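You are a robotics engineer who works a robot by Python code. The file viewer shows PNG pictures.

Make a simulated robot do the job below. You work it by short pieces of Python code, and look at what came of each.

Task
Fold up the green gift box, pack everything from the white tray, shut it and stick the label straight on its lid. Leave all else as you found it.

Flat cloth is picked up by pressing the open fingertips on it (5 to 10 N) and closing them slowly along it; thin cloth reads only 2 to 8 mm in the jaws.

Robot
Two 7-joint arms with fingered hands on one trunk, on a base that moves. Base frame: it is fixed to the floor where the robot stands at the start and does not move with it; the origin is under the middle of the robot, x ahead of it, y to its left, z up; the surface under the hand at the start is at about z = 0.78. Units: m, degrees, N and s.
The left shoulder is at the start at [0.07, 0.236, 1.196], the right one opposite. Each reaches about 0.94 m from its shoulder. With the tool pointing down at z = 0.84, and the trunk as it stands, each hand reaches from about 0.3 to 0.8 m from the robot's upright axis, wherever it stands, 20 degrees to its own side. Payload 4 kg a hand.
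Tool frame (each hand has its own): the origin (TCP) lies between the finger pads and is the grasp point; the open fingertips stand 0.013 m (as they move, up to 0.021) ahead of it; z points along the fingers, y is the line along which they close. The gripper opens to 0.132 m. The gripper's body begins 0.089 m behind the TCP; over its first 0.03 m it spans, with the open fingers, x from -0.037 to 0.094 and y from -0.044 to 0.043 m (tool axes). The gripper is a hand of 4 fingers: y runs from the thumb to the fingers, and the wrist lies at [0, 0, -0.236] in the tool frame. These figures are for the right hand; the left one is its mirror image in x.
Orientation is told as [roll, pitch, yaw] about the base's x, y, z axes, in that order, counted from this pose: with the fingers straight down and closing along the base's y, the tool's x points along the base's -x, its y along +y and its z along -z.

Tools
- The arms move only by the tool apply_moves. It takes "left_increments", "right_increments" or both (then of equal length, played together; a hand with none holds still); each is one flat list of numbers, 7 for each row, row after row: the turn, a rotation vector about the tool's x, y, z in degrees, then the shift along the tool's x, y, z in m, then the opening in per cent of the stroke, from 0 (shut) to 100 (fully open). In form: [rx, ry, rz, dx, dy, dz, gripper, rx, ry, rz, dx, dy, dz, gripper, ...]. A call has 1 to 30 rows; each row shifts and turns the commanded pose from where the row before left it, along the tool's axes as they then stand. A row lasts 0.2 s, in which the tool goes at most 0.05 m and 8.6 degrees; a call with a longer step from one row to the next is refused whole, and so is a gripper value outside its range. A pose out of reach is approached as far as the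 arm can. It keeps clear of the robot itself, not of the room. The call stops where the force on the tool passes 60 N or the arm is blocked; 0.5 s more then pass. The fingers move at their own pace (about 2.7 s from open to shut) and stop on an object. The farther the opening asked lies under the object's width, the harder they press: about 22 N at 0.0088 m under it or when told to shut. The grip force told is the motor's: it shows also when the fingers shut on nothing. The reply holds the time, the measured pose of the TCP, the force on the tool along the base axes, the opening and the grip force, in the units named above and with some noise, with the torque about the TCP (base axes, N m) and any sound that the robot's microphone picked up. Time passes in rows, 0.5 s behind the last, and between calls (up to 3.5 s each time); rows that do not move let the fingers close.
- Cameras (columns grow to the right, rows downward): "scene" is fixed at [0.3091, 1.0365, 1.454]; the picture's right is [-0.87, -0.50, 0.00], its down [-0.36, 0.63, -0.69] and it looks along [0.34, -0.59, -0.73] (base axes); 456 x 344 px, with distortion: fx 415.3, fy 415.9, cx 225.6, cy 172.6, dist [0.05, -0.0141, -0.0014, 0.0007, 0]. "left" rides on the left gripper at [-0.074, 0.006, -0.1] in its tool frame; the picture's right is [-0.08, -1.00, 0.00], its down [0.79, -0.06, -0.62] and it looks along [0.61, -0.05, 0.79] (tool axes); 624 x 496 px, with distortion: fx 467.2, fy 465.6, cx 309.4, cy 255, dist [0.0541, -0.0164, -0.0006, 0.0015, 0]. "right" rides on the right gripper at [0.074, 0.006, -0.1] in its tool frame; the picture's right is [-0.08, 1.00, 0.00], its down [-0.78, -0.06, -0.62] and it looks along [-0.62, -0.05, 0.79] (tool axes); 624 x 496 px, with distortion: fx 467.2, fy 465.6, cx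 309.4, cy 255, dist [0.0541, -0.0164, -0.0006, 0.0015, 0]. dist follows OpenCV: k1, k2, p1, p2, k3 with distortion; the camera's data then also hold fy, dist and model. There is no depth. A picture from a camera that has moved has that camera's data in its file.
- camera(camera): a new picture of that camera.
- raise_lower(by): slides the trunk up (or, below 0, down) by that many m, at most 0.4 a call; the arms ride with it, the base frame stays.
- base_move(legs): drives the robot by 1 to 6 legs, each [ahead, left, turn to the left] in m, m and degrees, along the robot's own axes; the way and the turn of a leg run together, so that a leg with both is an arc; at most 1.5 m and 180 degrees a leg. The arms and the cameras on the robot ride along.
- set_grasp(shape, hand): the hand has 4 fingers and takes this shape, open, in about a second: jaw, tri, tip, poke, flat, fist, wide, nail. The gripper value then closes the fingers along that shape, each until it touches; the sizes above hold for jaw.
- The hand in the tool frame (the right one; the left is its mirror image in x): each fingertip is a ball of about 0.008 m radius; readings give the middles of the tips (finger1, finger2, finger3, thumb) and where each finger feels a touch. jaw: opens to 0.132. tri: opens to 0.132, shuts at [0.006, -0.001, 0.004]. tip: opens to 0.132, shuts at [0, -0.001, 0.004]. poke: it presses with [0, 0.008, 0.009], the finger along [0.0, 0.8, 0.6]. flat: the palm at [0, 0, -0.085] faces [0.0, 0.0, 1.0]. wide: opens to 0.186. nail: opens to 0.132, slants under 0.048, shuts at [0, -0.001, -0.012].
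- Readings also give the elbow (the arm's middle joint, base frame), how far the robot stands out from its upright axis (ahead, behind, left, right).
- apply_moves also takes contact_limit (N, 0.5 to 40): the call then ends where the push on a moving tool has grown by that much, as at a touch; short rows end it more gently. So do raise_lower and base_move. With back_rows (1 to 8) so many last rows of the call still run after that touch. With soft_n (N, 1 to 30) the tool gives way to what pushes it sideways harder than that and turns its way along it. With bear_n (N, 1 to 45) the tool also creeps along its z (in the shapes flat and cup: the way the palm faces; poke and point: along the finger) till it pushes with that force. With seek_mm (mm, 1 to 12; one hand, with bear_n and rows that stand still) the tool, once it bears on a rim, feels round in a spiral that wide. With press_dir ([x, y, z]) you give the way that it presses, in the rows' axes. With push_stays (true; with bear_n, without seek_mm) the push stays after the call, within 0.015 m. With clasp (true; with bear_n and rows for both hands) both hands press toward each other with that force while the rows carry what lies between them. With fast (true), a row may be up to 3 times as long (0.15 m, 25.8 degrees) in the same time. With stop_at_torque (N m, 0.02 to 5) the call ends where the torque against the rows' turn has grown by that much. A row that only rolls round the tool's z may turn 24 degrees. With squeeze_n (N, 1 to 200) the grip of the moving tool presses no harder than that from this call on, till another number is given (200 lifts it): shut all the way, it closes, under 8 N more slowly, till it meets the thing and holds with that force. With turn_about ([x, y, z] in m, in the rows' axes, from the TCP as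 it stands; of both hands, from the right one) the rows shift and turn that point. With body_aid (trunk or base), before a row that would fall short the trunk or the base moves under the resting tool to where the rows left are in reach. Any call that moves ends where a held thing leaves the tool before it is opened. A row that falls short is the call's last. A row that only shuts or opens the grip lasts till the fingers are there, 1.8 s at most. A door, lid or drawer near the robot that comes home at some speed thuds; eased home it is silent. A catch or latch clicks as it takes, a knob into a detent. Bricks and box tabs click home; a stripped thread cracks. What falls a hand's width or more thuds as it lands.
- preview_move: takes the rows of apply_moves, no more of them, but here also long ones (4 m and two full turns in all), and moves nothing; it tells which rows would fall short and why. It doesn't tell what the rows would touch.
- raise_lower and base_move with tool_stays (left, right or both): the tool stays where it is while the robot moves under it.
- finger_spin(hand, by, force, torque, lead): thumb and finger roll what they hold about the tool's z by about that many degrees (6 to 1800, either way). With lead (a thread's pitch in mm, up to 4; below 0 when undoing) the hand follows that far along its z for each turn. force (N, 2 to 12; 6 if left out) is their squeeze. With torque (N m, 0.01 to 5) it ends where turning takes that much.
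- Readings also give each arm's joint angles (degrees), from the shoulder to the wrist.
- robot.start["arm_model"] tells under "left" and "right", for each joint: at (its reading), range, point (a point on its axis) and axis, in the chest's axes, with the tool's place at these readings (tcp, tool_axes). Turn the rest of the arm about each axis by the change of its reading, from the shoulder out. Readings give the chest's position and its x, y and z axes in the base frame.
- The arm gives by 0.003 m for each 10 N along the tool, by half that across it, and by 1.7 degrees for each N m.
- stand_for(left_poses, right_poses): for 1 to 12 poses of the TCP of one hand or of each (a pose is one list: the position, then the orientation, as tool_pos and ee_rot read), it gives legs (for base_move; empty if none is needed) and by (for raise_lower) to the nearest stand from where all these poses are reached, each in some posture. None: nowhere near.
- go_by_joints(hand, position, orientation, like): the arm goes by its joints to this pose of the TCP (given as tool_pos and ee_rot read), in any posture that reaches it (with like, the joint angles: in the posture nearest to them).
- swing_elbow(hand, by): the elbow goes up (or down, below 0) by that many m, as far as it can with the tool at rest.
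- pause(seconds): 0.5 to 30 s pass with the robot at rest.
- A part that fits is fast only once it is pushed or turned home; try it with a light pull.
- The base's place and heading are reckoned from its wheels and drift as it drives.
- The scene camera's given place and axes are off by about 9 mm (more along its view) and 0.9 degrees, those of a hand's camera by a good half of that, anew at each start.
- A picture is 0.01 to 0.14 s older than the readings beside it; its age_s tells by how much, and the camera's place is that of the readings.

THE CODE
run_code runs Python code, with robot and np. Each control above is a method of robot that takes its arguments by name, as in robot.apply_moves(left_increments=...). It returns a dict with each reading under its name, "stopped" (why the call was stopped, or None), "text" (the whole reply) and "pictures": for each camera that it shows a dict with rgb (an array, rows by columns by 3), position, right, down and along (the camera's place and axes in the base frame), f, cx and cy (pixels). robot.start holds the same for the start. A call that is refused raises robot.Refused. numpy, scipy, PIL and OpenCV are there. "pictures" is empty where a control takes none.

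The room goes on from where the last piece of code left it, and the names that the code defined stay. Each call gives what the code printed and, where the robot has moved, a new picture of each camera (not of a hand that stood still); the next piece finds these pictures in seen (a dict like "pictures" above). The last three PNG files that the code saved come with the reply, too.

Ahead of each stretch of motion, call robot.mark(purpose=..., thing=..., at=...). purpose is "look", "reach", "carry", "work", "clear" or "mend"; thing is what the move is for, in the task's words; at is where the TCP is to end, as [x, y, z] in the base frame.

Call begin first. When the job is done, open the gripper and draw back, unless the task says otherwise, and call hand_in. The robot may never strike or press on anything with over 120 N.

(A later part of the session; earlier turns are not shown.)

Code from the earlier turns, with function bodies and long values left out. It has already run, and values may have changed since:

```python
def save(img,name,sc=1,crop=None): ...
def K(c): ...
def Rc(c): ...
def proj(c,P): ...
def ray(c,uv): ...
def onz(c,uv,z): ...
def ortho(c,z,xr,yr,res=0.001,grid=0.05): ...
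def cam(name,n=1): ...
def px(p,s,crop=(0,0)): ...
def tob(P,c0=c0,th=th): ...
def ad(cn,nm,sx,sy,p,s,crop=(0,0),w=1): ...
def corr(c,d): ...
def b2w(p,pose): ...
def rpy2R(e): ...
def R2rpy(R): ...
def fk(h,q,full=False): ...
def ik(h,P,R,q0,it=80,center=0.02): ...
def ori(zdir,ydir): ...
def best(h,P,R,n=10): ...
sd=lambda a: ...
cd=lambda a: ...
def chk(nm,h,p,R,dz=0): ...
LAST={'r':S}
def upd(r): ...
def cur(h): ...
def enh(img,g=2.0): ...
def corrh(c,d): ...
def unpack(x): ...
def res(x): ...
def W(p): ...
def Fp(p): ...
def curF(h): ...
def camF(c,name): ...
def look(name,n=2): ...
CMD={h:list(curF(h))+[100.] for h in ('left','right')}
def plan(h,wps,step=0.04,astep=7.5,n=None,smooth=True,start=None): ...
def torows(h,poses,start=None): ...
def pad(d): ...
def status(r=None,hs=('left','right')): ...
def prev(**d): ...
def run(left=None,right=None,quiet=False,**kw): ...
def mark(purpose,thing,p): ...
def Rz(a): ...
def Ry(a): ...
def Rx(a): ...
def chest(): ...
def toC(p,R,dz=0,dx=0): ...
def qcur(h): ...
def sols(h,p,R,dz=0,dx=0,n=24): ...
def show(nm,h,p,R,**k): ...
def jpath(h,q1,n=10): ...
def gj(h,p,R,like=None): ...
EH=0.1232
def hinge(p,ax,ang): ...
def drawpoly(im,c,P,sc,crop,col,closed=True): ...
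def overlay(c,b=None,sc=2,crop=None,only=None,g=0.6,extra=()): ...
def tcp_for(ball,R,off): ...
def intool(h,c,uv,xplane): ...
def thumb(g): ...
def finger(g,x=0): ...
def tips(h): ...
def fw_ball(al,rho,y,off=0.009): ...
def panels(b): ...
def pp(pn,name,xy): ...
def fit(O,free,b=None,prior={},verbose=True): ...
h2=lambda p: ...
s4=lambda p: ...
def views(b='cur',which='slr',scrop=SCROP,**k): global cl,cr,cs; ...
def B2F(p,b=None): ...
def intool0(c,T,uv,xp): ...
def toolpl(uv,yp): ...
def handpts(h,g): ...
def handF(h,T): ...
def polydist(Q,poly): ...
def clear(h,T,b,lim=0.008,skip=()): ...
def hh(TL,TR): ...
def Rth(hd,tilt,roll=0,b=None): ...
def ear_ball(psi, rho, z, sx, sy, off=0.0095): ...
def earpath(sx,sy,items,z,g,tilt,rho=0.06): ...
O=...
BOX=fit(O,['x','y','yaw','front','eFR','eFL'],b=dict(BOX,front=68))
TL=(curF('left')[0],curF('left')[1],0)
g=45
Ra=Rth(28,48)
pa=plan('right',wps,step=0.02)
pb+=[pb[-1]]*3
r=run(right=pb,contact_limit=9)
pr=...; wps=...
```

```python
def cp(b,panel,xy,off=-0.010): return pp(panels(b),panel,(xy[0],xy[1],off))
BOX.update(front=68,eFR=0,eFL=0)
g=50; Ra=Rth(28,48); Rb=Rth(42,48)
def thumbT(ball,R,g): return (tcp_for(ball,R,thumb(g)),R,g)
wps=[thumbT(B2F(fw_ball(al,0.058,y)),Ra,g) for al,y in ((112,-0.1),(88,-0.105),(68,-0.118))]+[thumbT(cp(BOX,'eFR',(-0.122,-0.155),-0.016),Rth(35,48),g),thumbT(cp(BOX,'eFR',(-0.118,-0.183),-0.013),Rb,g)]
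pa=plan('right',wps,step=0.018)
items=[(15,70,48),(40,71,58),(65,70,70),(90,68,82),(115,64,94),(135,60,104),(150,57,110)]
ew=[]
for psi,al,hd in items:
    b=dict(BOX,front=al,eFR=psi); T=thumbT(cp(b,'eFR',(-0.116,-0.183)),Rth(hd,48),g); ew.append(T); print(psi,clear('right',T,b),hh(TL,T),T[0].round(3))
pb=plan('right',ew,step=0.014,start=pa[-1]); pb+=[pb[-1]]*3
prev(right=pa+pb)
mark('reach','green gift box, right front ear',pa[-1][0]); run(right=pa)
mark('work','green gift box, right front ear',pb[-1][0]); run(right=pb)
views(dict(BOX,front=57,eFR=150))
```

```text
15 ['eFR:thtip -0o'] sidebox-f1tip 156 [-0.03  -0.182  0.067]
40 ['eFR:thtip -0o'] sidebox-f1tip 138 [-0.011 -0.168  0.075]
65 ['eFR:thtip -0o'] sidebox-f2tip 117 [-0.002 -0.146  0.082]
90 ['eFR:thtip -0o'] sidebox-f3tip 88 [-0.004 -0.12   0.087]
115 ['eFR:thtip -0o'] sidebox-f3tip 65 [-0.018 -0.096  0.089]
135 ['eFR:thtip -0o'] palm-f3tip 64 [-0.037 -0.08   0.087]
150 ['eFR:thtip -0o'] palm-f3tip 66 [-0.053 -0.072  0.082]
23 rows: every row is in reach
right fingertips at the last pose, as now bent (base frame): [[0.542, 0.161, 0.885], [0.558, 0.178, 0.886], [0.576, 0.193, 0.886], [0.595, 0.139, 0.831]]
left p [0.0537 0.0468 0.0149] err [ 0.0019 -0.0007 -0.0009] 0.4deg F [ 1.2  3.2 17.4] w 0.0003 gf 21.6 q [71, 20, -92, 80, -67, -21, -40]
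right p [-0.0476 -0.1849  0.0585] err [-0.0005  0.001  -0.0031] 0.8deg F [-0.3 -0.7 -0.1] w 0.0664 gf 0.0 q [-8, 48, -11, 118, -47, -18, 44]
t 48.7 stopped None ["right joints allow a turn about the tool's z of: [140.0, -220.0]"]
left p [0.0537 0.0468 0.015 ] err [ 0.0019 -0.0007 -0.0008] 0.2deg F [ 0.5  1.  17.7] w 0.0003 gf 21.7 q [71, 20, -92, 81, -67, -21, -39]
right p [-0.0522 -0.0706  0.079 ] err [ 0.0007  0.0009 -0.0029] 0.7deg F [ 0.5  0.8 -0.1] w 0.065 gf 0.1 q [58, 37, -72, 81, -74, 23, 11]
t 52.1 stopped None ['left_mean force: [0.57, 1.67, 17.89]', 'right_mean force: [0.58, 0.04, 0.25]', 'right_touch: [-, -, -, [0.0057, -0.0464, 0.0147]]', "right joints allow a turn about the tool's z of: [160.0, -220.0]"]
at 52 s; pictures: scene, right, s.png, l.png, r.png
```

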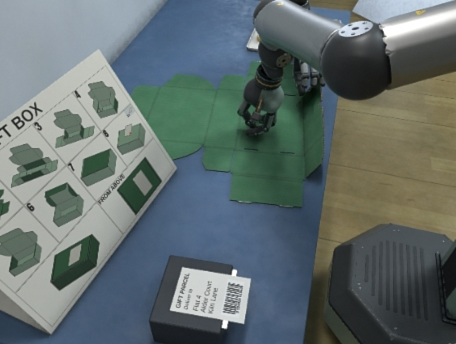

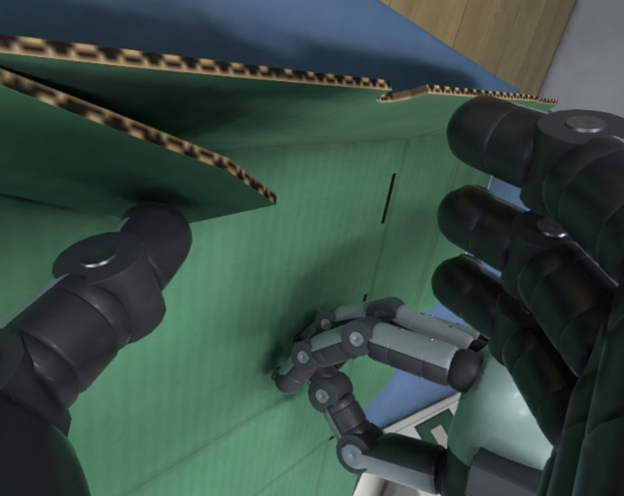

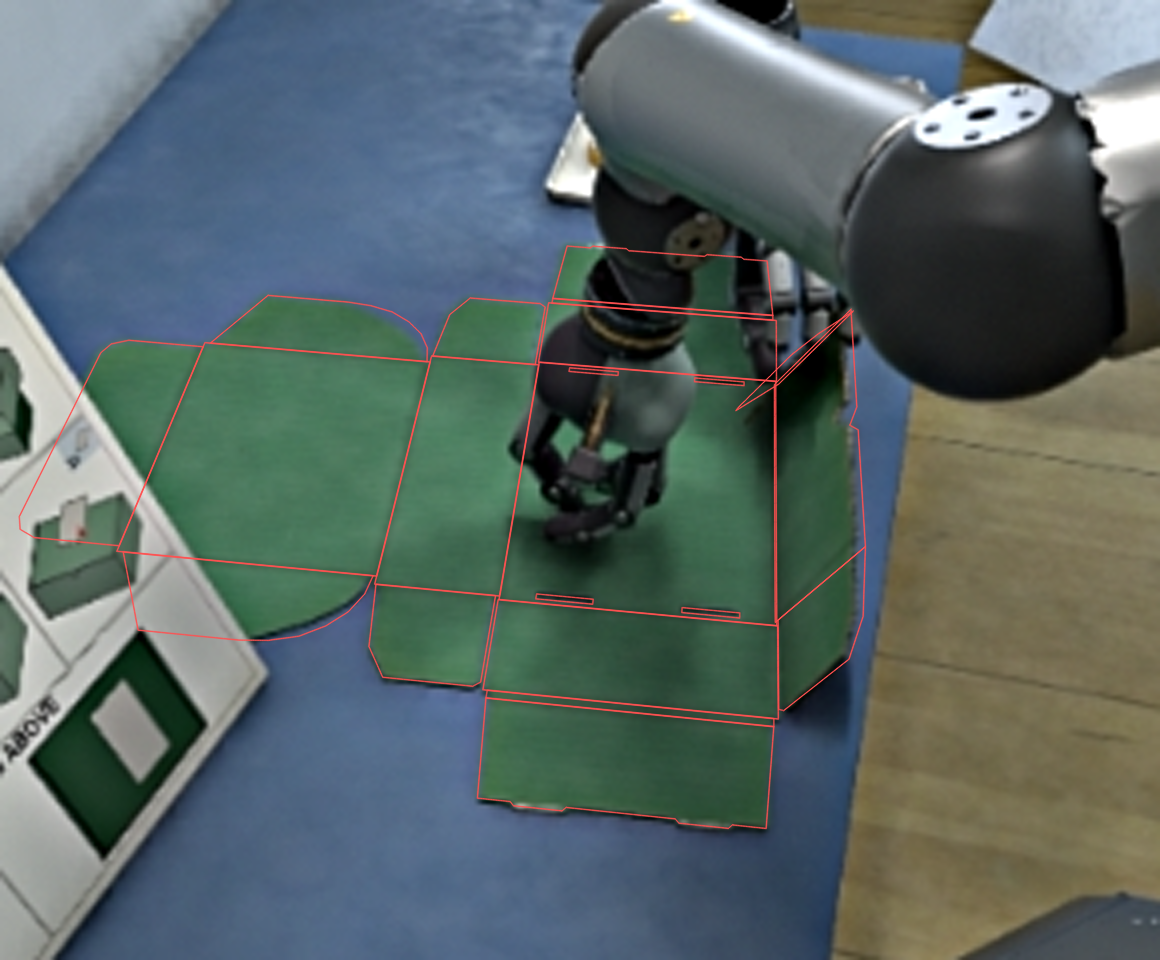

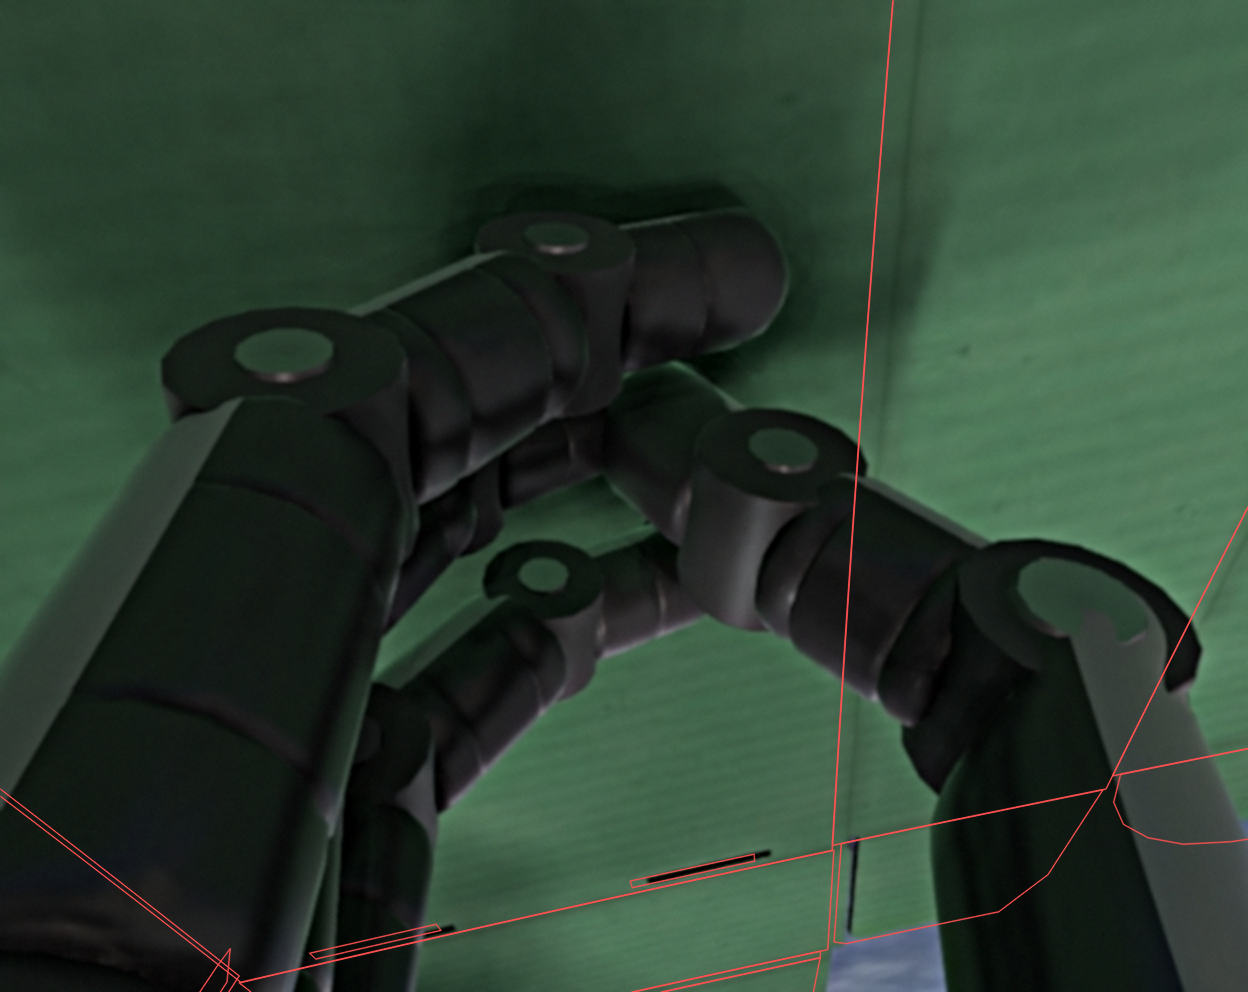

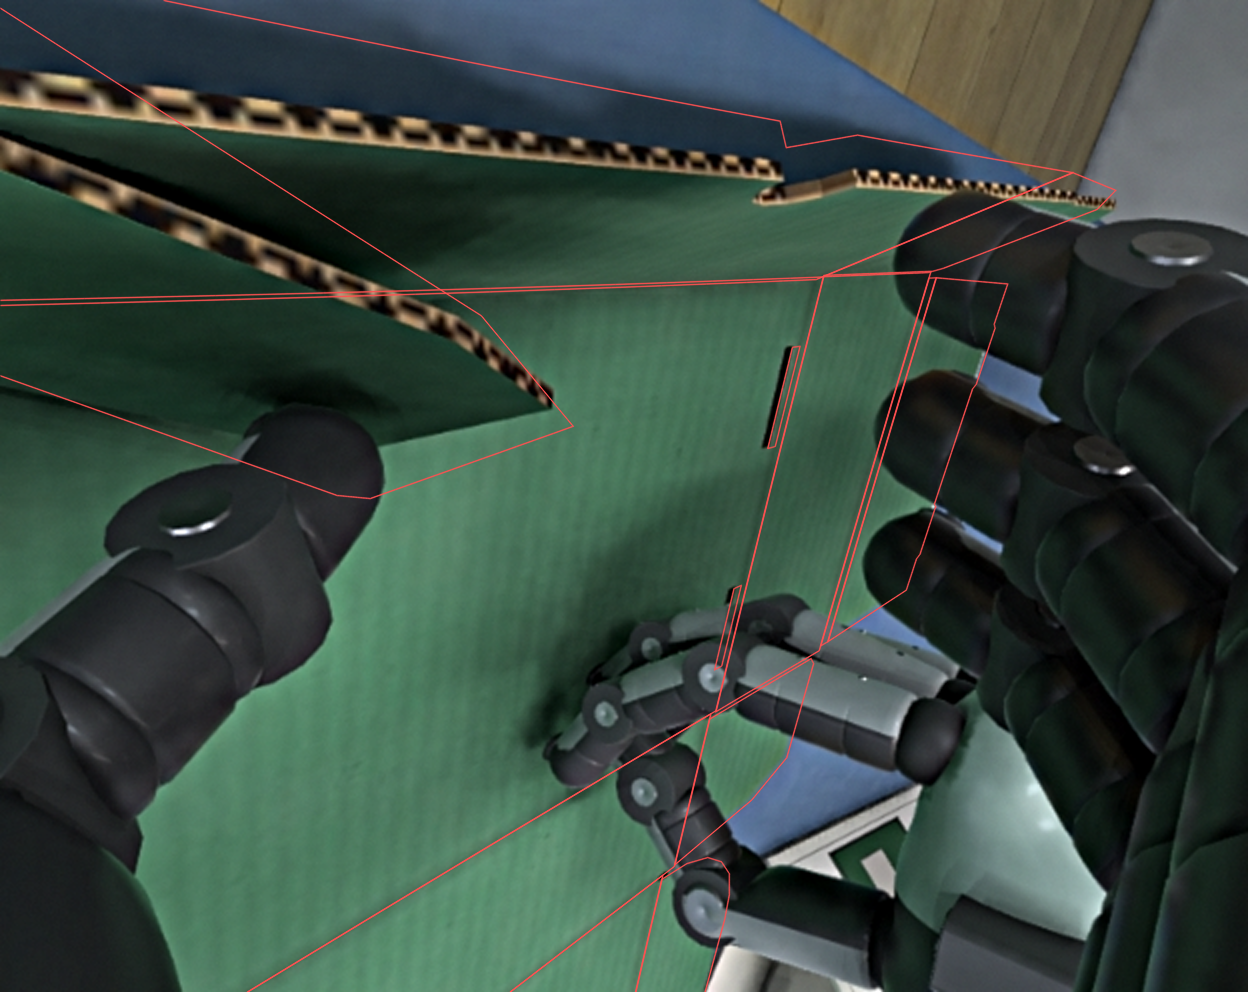

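```python
O=[(cr,'front',(-0.160,-0.0125),h2((782,180))),(cr,'front',((-0.160,-0.02),(-0.160,-0.12)),h2((0,105))),(cr,'front',((-0.160,0.02),(-0.160,0.12)),h2((1000,197))),
(cr,'eFR',(-0.1417,-0.202,-0.002),h2((551,410))),(cr,'eFR',(-0.1538,-0.1778,-0.002),h2((448,340))),(cr,'eFR',((-0.1538,-0.1778,-0.002),(-0.1587,-EH,-0.002)),h2((0,166))),
(cr,'base',(-0.0611,0.1205),h2((791,347))),(cr,'base',(-0.0267,0.1205),h2((767,448))),
(cl,'base',(0.0267,-0.1205),h2((648,881))),(cl,'base',(0.0611,-0.1205),h2((770,853))),(cl,'base',(0.0843,-EH),h2((857,838))),(cl,'sR',(0.0843,-0.2),h2((849,932))),
(cs,'iL',(0.0767,0.2858),s4((478,797))),(cs,'iL',(-0.0767,0.2858),s4((766,827))),(cs,'iR',(0.0767,-0.2858),s4((568,246))),(cs,'base',(0.0611,0.1205),s4((537,596)))]
BOX=fit(O,['x','y','yaw','front','eFR'],b=dict(BOX,front=62,eFR=158))
pn=panels(BOX); print('thumb in ear frame',np.linalg.inv(pn['TeFR'])@np.r_[tips('right')[3],1])
b=dict(BOX,front=BOX['front']-3,eFR=176); T=thumbT(cp(b,'eFR',(-0.118,-0.183)),Rth(112,48),g); print(clear('right',T,b),T[0]-CMD['right'][0])
```

```text
{'x': 0.0205, 'y': -0.0112, 'yaw': 8.8, 'front': 61.3, 'eFR': 160.0} res [4.7 0.5 2.6 1.9 7.  1.6 1.3 1.2 0.7 1.1 2.5 4.7 0.6 1.1 2.7 0.7]
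thumb in ear frame [-0.11946584 -0.18266777 -0.013934    1.        ]
['front:thtip 4i', 'eFR:thtip 0o'] [-0.01918205  0.00530847 -0.01151909]
at 52 s; pictures: none, as the robot has not moved
```

```python
cr4=look('right',6); save(enh(cr4['rgb'],0.5),'z1.png',8,(250,290,400,430))
b=dict(BOX,front=59.5,eFR=175); T=thumbT(cp(b,'eFR',(-0.119,-0.183),-0.0125),Rth(112,48),g); print(T[0]-CMD['right'][0])
pr=plan('right',[T],n=4); pr+=[pr[-1]]*2
mark('work','green gift box, right front ear',T[0]); run(right=pr)
save(overlay(look('right'),b),'z2.png')
wps=[]
for psi,al,hd in ((150,63,106),(120,66,98),(95,68,92)):
    wps.append(thumbT(cp(dict(BOX,front=al,eFR=psi),'eFR',(-0.118,-0.186),-0.013),Rth(hd,48),g))
wps.append(thumbT(B2F((-0.01,-0.175,0.055)),Rth(86,48),g))
pr=plan('right',wps,step=0.022)
mark('clear','green gift box, right front ear',pr[-1][0]); run(right=pr)
BOX.update(front=68,eFR=88)
views(which='r')
```

```text
[-0.01585034  0.00536305 -0.0087275 ]
left p [0.0537 0.0468 0.015 ] err [ 0.0019 -0.0007 -0.0008] 0.2deg F [ 0.8  1.9 18.2] w 0.0003 gf 22.1 q [71, 20, -92, 80, -67, -21, -40]
right p [-0.0681 -0.0644  0.0702] err [ 0.0006  0.0018 -0.0029] 0.9deg F [ 1.6 -0.7  1.2] w 0.0663 gf 0.2 q [62, 37, -80, 83, -70, 26, 11]
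t 53.4 stopped None ['left_mean force: [0.45, 1.72, 18.03]', 'right_mean force: [1.48, -0.36, 0.99]', 'right_touch: [-, -, -, [0.0063, -0.048, 0.0144]]', "right joints allow a turn about the tool's z of: [160.0, -220.0]"]
left p [0.0537 0.0468 0.015 ] err [ 0.0019 -0.0007 -0.0008] 0.2deg F [ 0.6  1.6 18. ] w 0.0003 gf 22.0 q [71, 20, -92, 80, -67, -21, -40]
right p [ 0.0361 -0.1594  0.0883] err [ 0.0008  0.0005 -0.0013] 0.5deg F [ 1.1  0.3 -0.1] w 0.0651 gf 0.0 q [60, 47, -72, 76, -64, 26, 21]
t 55.3 stopped None ["right joints allow a turn about the tool's z of: [160.0, -230.0]"]
at 55 s; pictures: scene, right, z1.png, z2.png, r.png
```

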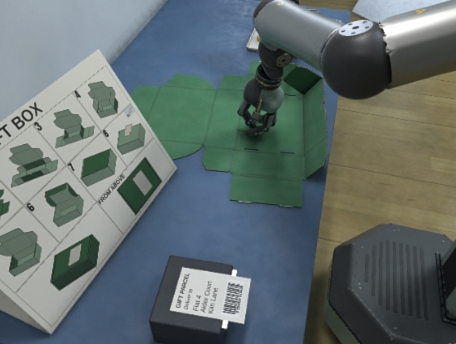

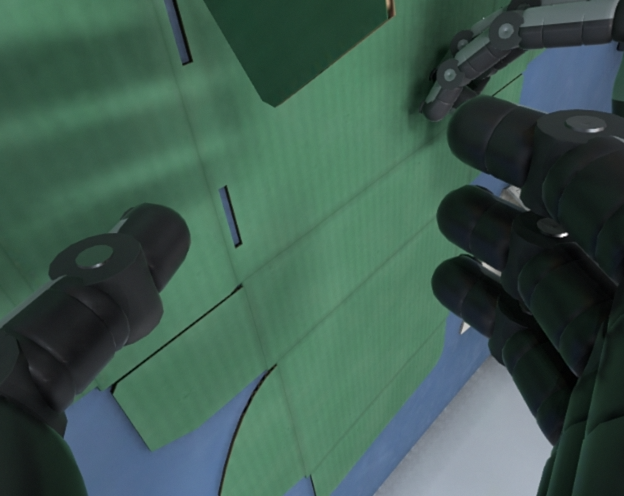

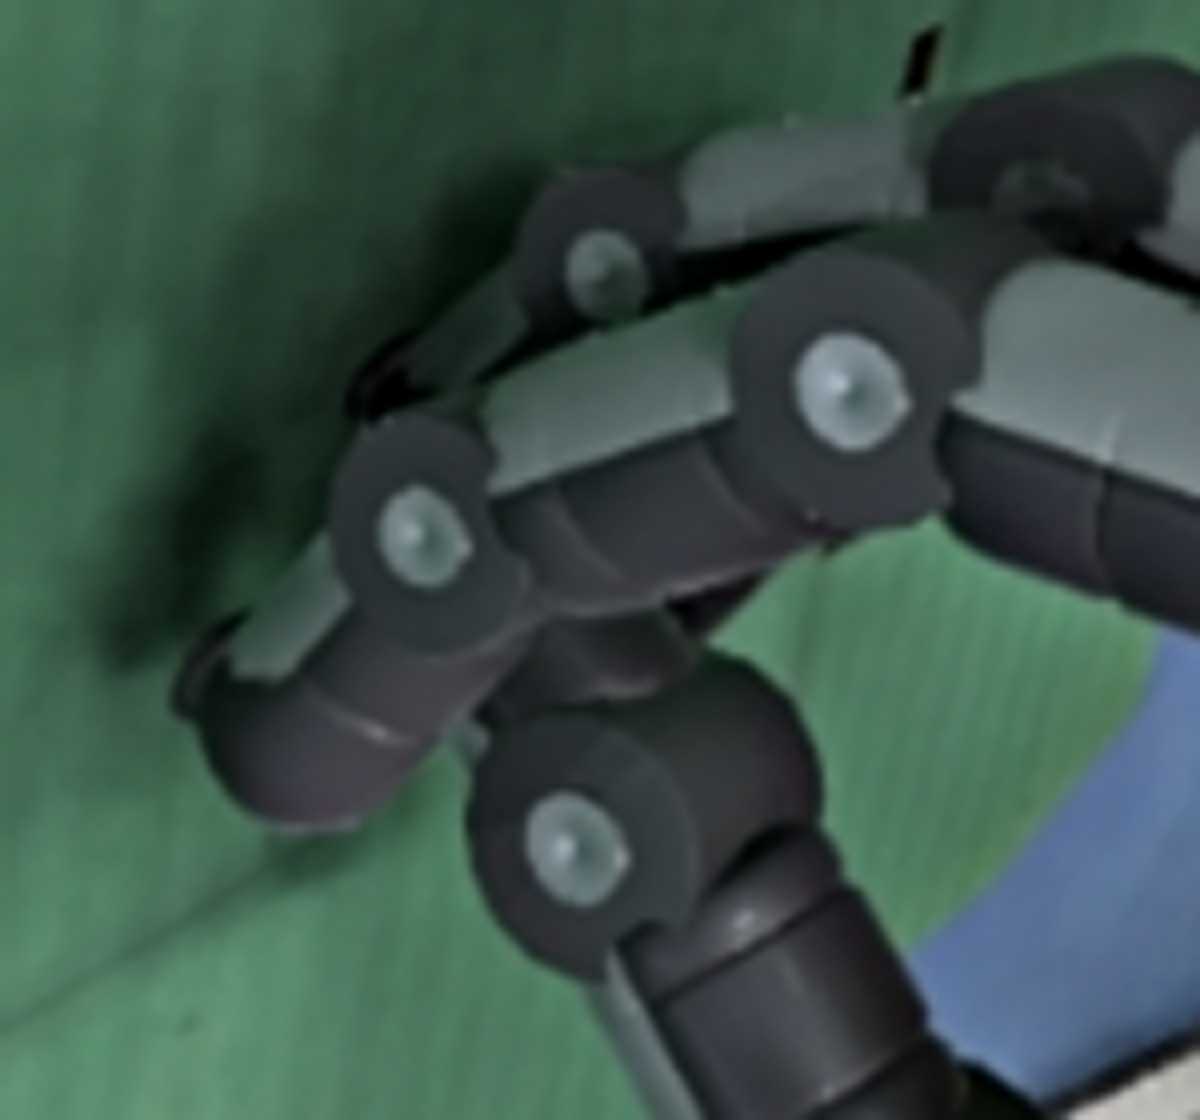

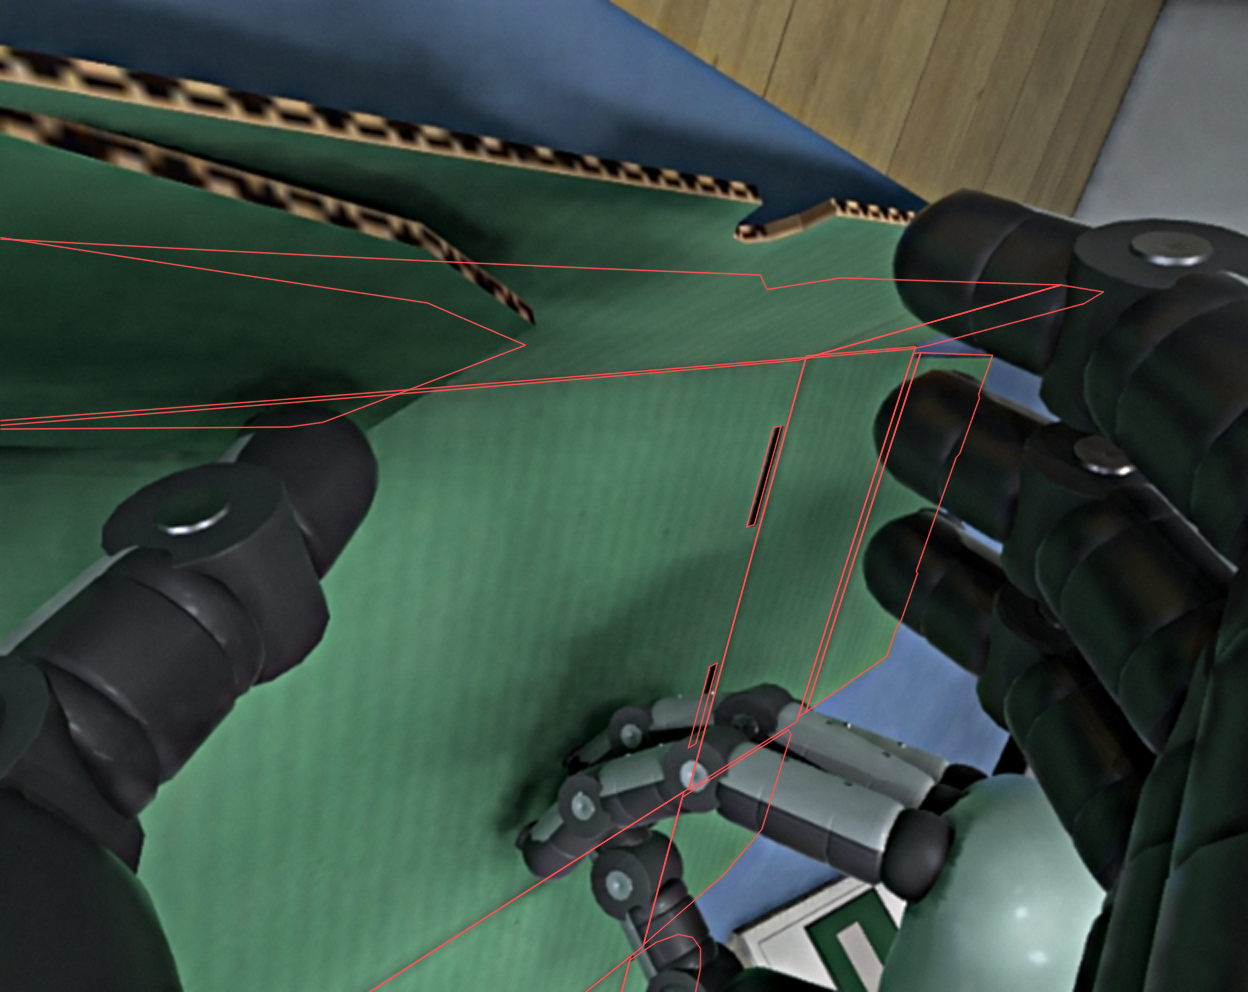

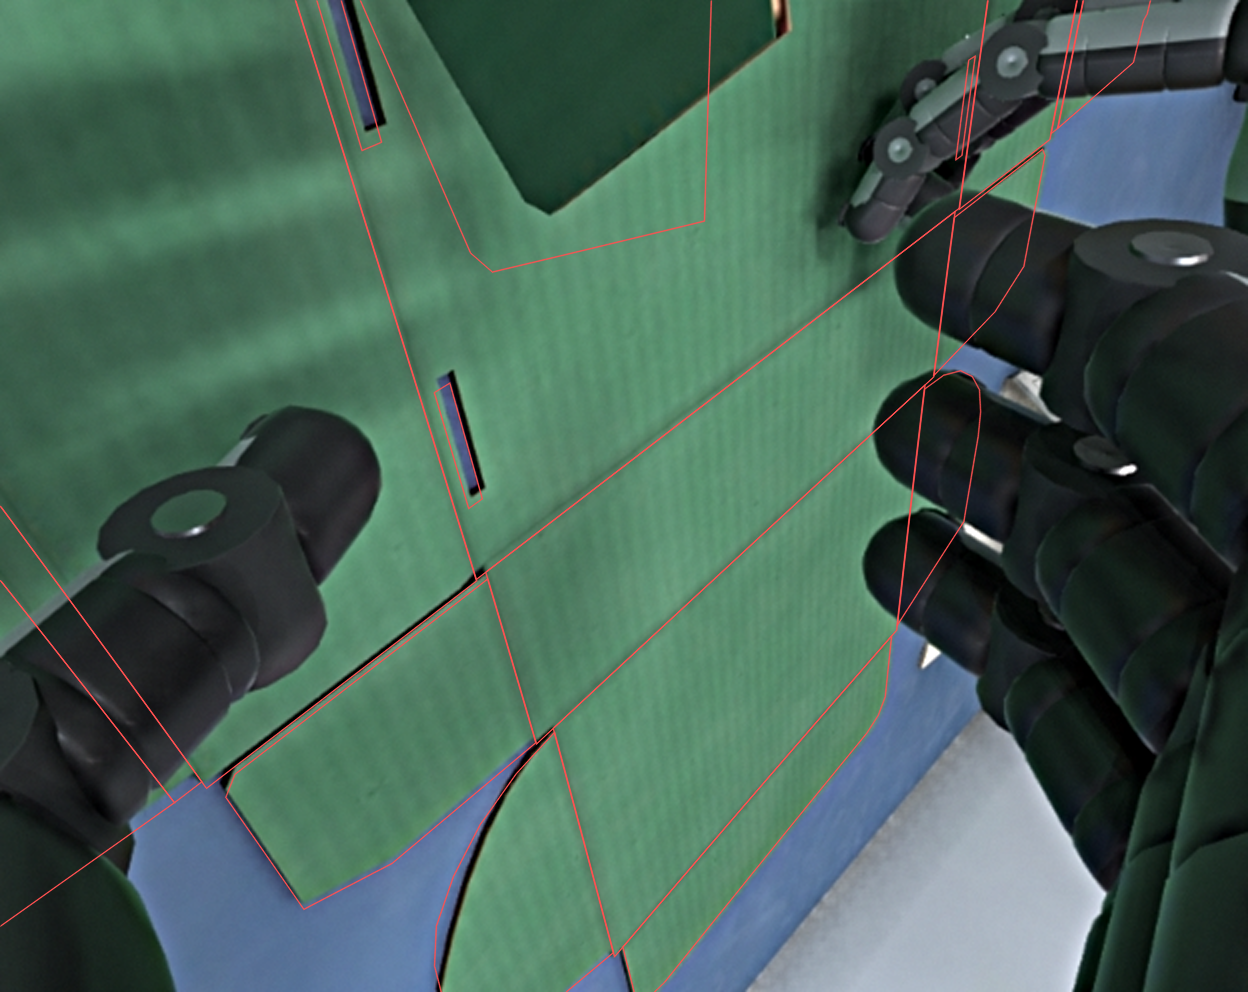

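```python
cs=look('scene',6)
O=[(cr,'eFR',(-0.1417,-0.202,-0.002),h2((776,38))),(cr,'eFR',(-0.0896,-0.202,-0.002),h2((549,213))),(cr,'eFR',(-0.0855,-0.198,-0.002),h2((526,202))),(cr,'eFR',((-0.0855,-0.198,-0.002),(-0.0855,-EH,-0.002)),h2((407,0))),
(cr,'base',(-0.0267,-0.1205),h2((375,127))),(cr,'base',(0.0267,-0.1205),h2((446,373))),(cr,'base',(0.0611,-0.1205),h2((477,491))),(cr,'base',(0.0843,-EH),h2((484,570))),(cr,'eBR',(0.1417,-0.202),h2((304,905))),(cr,'eBR',(0.0896,-0.202),h2((228,793))),(cr,'lid',(0.1617,-0.1157),h2((554,730))),(cr,'lid',(0.322,-0.1104),h2((624,953))),(cr,'base',(0.0843,EH),h2((957,211))),
(cs,'iL',(0.0767,0.2858),s4((478,797))),(cs,'iL',(-0.0767,0.2858),s4((766,827)))]
BOX=fit(O,['x','y','yaw','front','eFR'],b=dict(BOX,front=66,eFR=100))
save(overlay(cs,BOX,8,(220,40,350,200)),'s.png'); save(overlay(cs,None,8,(220,40,350,200)),'s2.png')
```

```text
{'x': 0.0187, 'y': -0.0098, 'yaw': 8.4, 'front': 55.7, 'eFR': 90.4} res [0.4 1.7 0.7 0.  0.9 1.5 1.1 2.4 2.3 4.1 1.7 4.1 0.7 0.4 0.5]
at 55 s; pictures: s.png, s2.png
```

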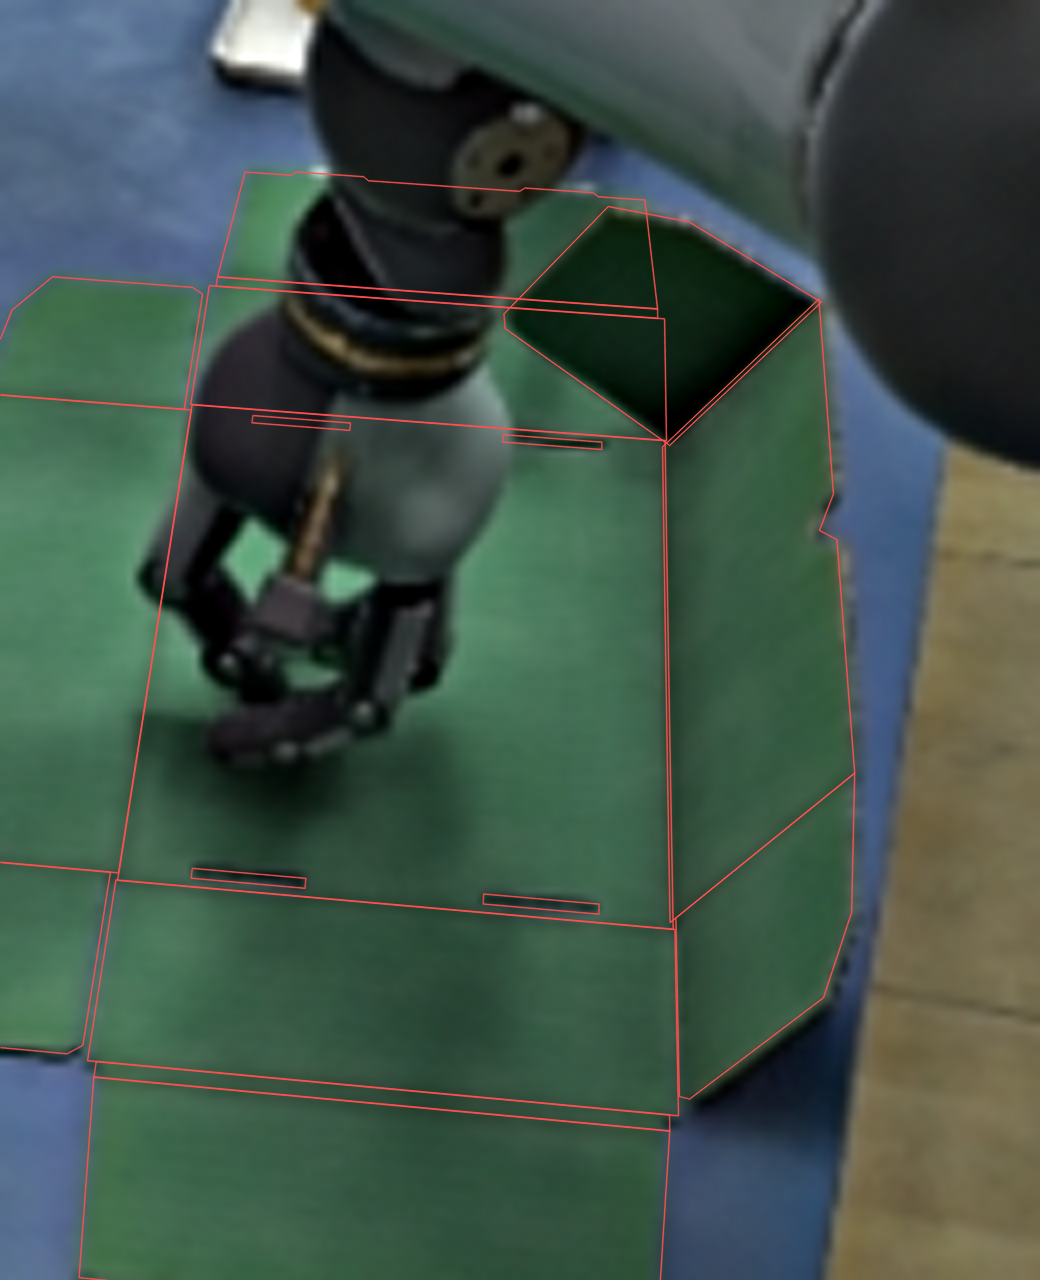

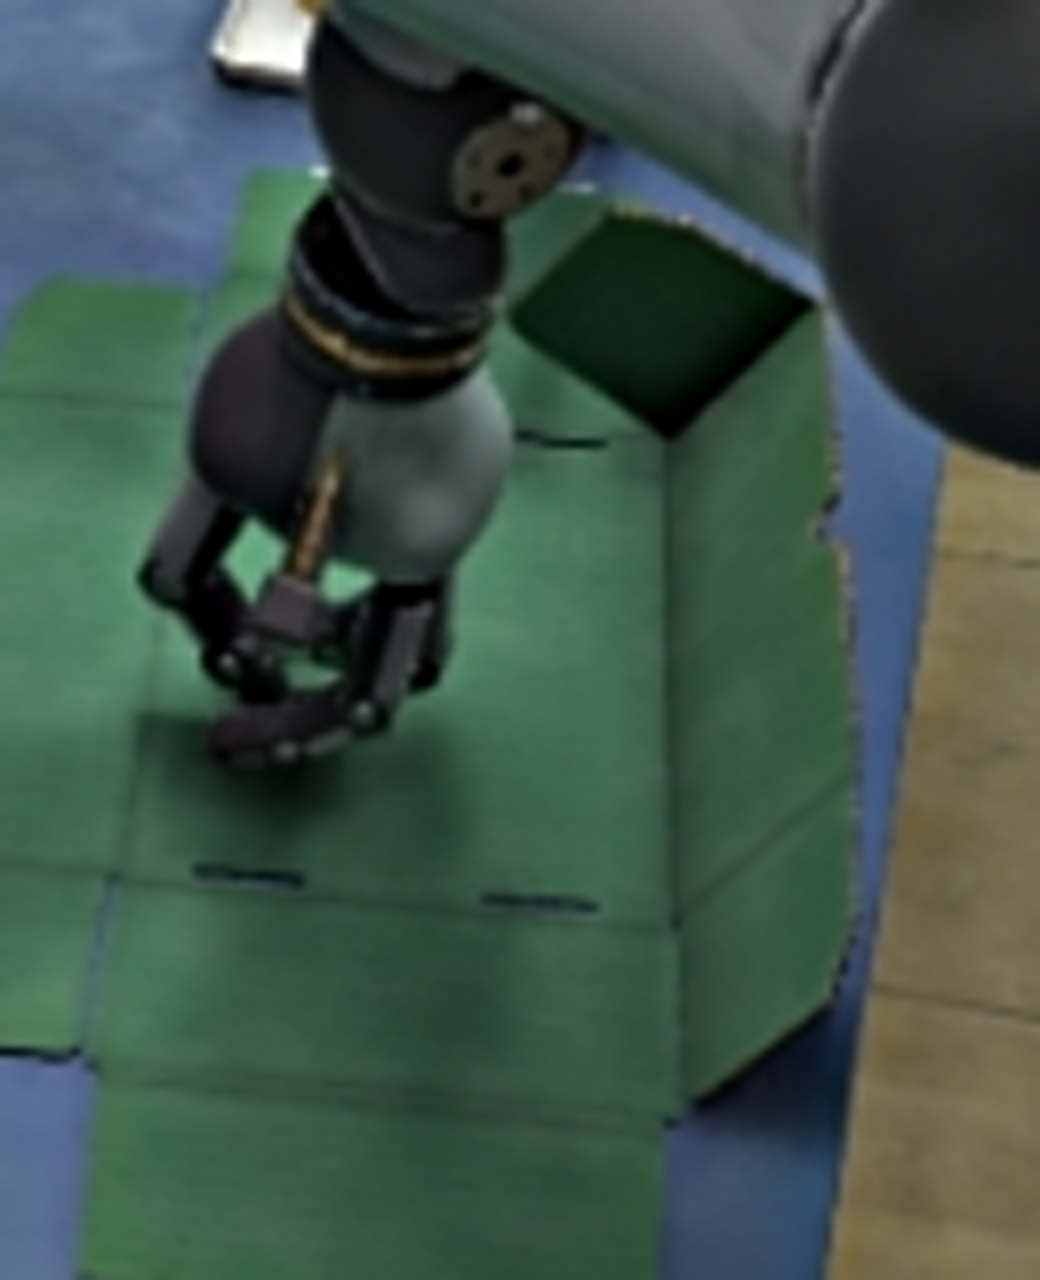

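```python
def nail(g): return thumb(g)+np.array([0,-0.004,0.0105])
def nailT(pt,R,g): return (tcp_for(pt,R,nail(g)),R,g)
g=50
for hd,ti in ((80,58),(72,58),(65,58)):
    R=Rth(hd,ti); T=nailT(B2F((0.118,-0.214,0.0)),R,g)
    print(hd,ti,clear('right',T,BOX),T[0].round(3))
    pr=plan('right',[nailT(B2F((0.10,-0.215,0.03)),R,g),T],step=0.025)
    prev(right=pr); print(ik('right',*toC(T[0],R),qcur('right'))[0].round())
```

```text
80 58 ['table:thtip 3'] [ 0.167 -0.192  0.048]
7 rows: every row is in reach
right fingertips at the last pose, as now bent (base frame): [[0.794, 0.117, 0.861], [0.816, 0.122, 0.862], [0.838, 0.127, 0.862], [0.827, 0.078, 0.792]]
[  67.   20. -118.   18.   -5.   77.   57.]
72 58 ['table:thtip 3'] [ 0.169 -0.192  0.048]
7 rows: every row is in reach
right fingertips at the last pose, as now bent (base frame): [[0.798, 0.121, 0.861], [0.821, 0.123, 0.862], [0.844, 0.125, 0.862], [0.826, 0.078, 0.792]]
[ 68.  27. -98.  31. -37.  60.  32.]
65 58 ['table:thtip 3'] [ 0.17  -0.192  0.048]
7 rows: every row is in reach
right fingertips at the last pose, as now bent (base frame): [[0.803, 0.124, 0.861], [0.826, 0.123, 0.862], [0.849, 0.122, 0.862], [0.825, 0.078, 0.792]]
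[ 61.  33. -79.  41. -46.  43.  26.]
at 55 s; pictures: scene
```

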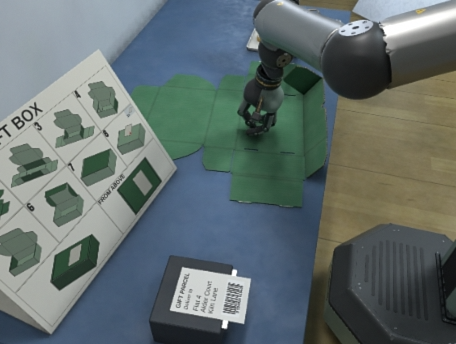

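```python
R=Rth(73,58)
pr=plan('right',[nailT(B2F((0.085,-0.21,0.035)),Rth(76,56),g),nailT(B2F((0.118,-0.2125,0.007)),R,g)],step=0.022)
mark('reach','green gift box, right back ear',pr[-1][0]); run(right=pr)
pr=plan('right',[nailT(B2F((0.118,-0.2125,-0.009)),R,g)],step=0.0015)
r=run(right=pr,contact_limit=2.5)
def F2B(p,b=None):
    b=b or BOX; return (np.asarray(p,float)-[b['x'],b['y'],0])@Rz(b['yaw'])
def touch(h):
    p,R=curF(h); t=LAST['r'].get(h+'_touch'); return t
p,Rr=curF('right'); print('nail',F2B(p+Rr@nail(g)).round(4),'tips',F2B(tips('right')).round(4),r['right_fingertips'],touch('right'))
views(which='r')
```

```text
left p [0.0536 0.0467 0.015 ] err [ 0.0019 -0.0008 -0.0008] 0.2deg F [ 0.6  2.2 18.4] w 0.0003 gf 22.6 q [71, 20, -92, 81, -67, -21, -39]
right p [ 0.17   -0.1899  0.0535] err [ 0.0018  0.0005 -0.0011] 0.6deg F [0.3 0.3 0.1] w 0.0651 gf 0.1 q [68, 22, -95, 21, -49, 62, 19]
t 57.2 stopped None ["right joints allow a turn about the tool's z of: [150.0, -280.0]"]
left p [0.0536 0.0467 0.015 ] err [ 0.0019 -0.0008 -0.0008] 0.2deg F [ 1.4  1.  18.2] w 0.0003 gf 21.7 q [71, 20, -92, 81, -67, -21, -39]
right p [ 0.17   -0.1889  0.0444] err [0. 0. 0.] 0.0deg F [0.7 0.8 1.6] w 0.0649 gf 0.0 q [67, 21, -98, 19, -44, 64, 22]
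t 59.5 stopped stopped in row 9 (right hand): the force on the tool changed by as much as was asked; the commanded pose now lies on the row's line, as far along as the tool got ['right_touch: [-, -, -, [0.0047, -0.0469, 0.0138]]', "right joints allow a turn about the tool's z of: [150.0, -270.0]", "stopped in row 9 (right hand): the force on the tool changed by as much as was asked; the commanded pose now lies on the row's line, as far along as the tool got"]
nail [ 0.1204 -0.2114 -0.0032] tips [[ 0.1082 -0.1675  0.0765]
 [ 0.1307 -0.1738  0.077 ]
 [ 0.1531 -0.1808  0.0769]
 [ 0.1185 -0.2177  0.0071]] [[0.0238, 0.0411, 0.0047], [0.0005, 0.0416, 0.0051], [-0.0229, 0.0413, 0.0051], [-0.0002, -0.0418, 0.0035]] [None, None, None, [0.0047, -0.0469, 0.0138]]
at 59 s; pictures: scene, right, r.png
```

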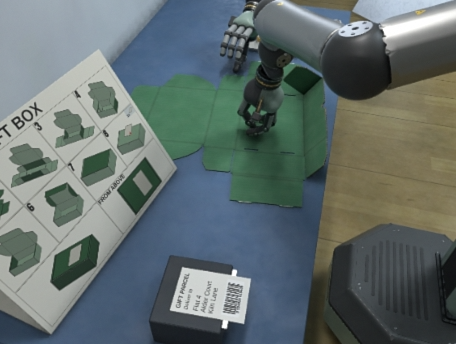

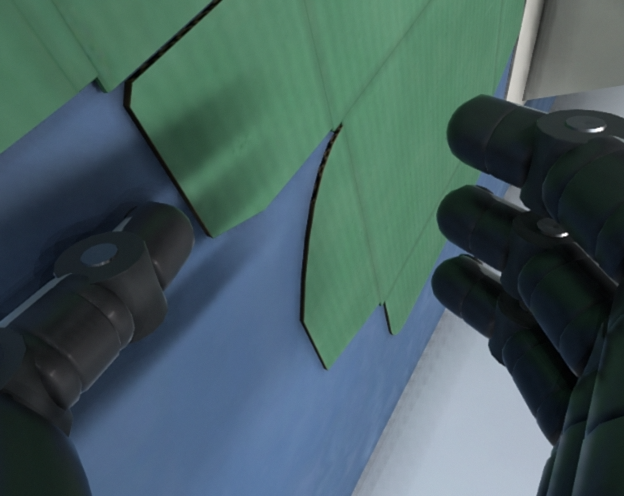

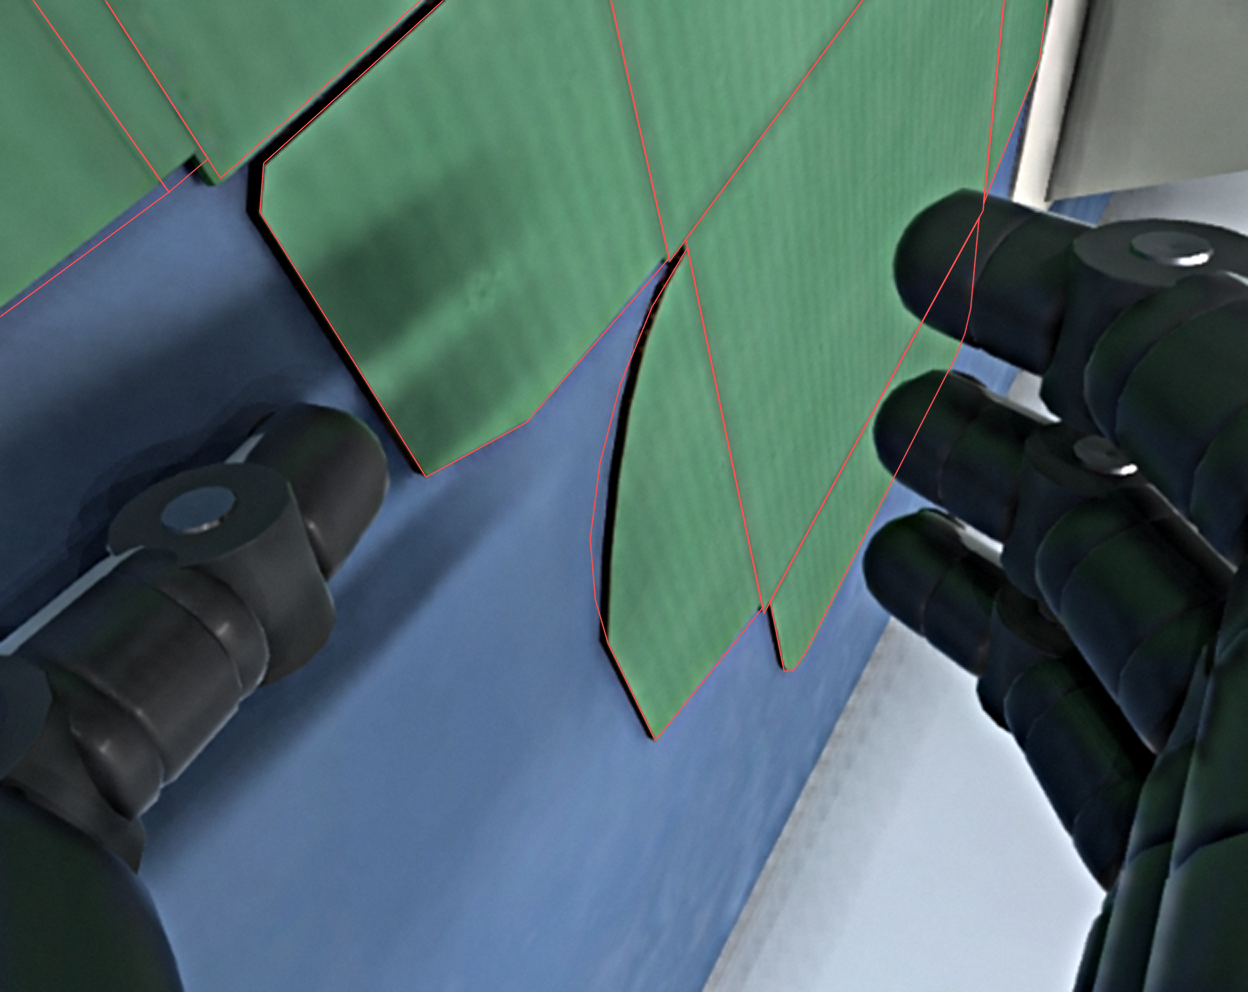

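```python
Yb=Rz(BOX['yaw'])@np.array([0,1,0.]); Xb=Rz(BOX['yaw'])@np.array([1,0,0.])
CMD['right'][1]=R
p0=CMD['right'][0].copy()
pr=plan('right',[(p0+Yb*0.016+[0,0,-0.0006],R,g)],step=0.0015)
mark('work','green gift box, right back ear',pr[-1][0])
r=run(right=pr,contact_limit=3)
p,Rr=curF('right'); print('nail',F2B(p+Rr@nail(g)).round(4),'tips',F2B(tips('right'))[3].round(4),r['right_fingertips'][3],touch('right'))
views(which='r'); save(overlay(cr,None,6,(90,50,290,290),g=0.3),'z.png')
```

```text
left p [0.0536 0.0467 0.015 ] err [ 0.0019 -0.0008 -0.0008] 0.2deg F [ 0.9  1.1 17.5] w 0.0003 gf 21.9 q [71, 20, -92, 81, -67, -21, -39]
right p [ 0.1689 -0.1876  0.044 ] err [0. 0. 0.] 0.0deg F [-1.  -0.3  2.2] w 0.0656 gf 0.1 q [67, 22, -97, 20, -46, 63, 22]
t 60.8 stopped stopped in row 4 (right hand): the force on the tool changed by as much as was asked; the commanded pose now lies on the row's line, as far along as the tool got ['right_touch: [-, -, -, [0.0032, -0.048, 0.0136]]', "right joints allow a turn about the tool's z of: [150.0, -270.0]", "stopped in row 4 (right hand): the force on the tool changed by as much as was asked; the commanded pose now lies on the row's line, as far along as the tool got"]
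nail [ 0.1194 -0.21   -0.0036] tips [ 0.1167 -0.2172  0.0062] [0.0004, -0.0428, 0.0028] [None, None, None, [0.0032, -0.048, 0.0136]]
at 61 s; pictures: scene, r.png, z.png
```

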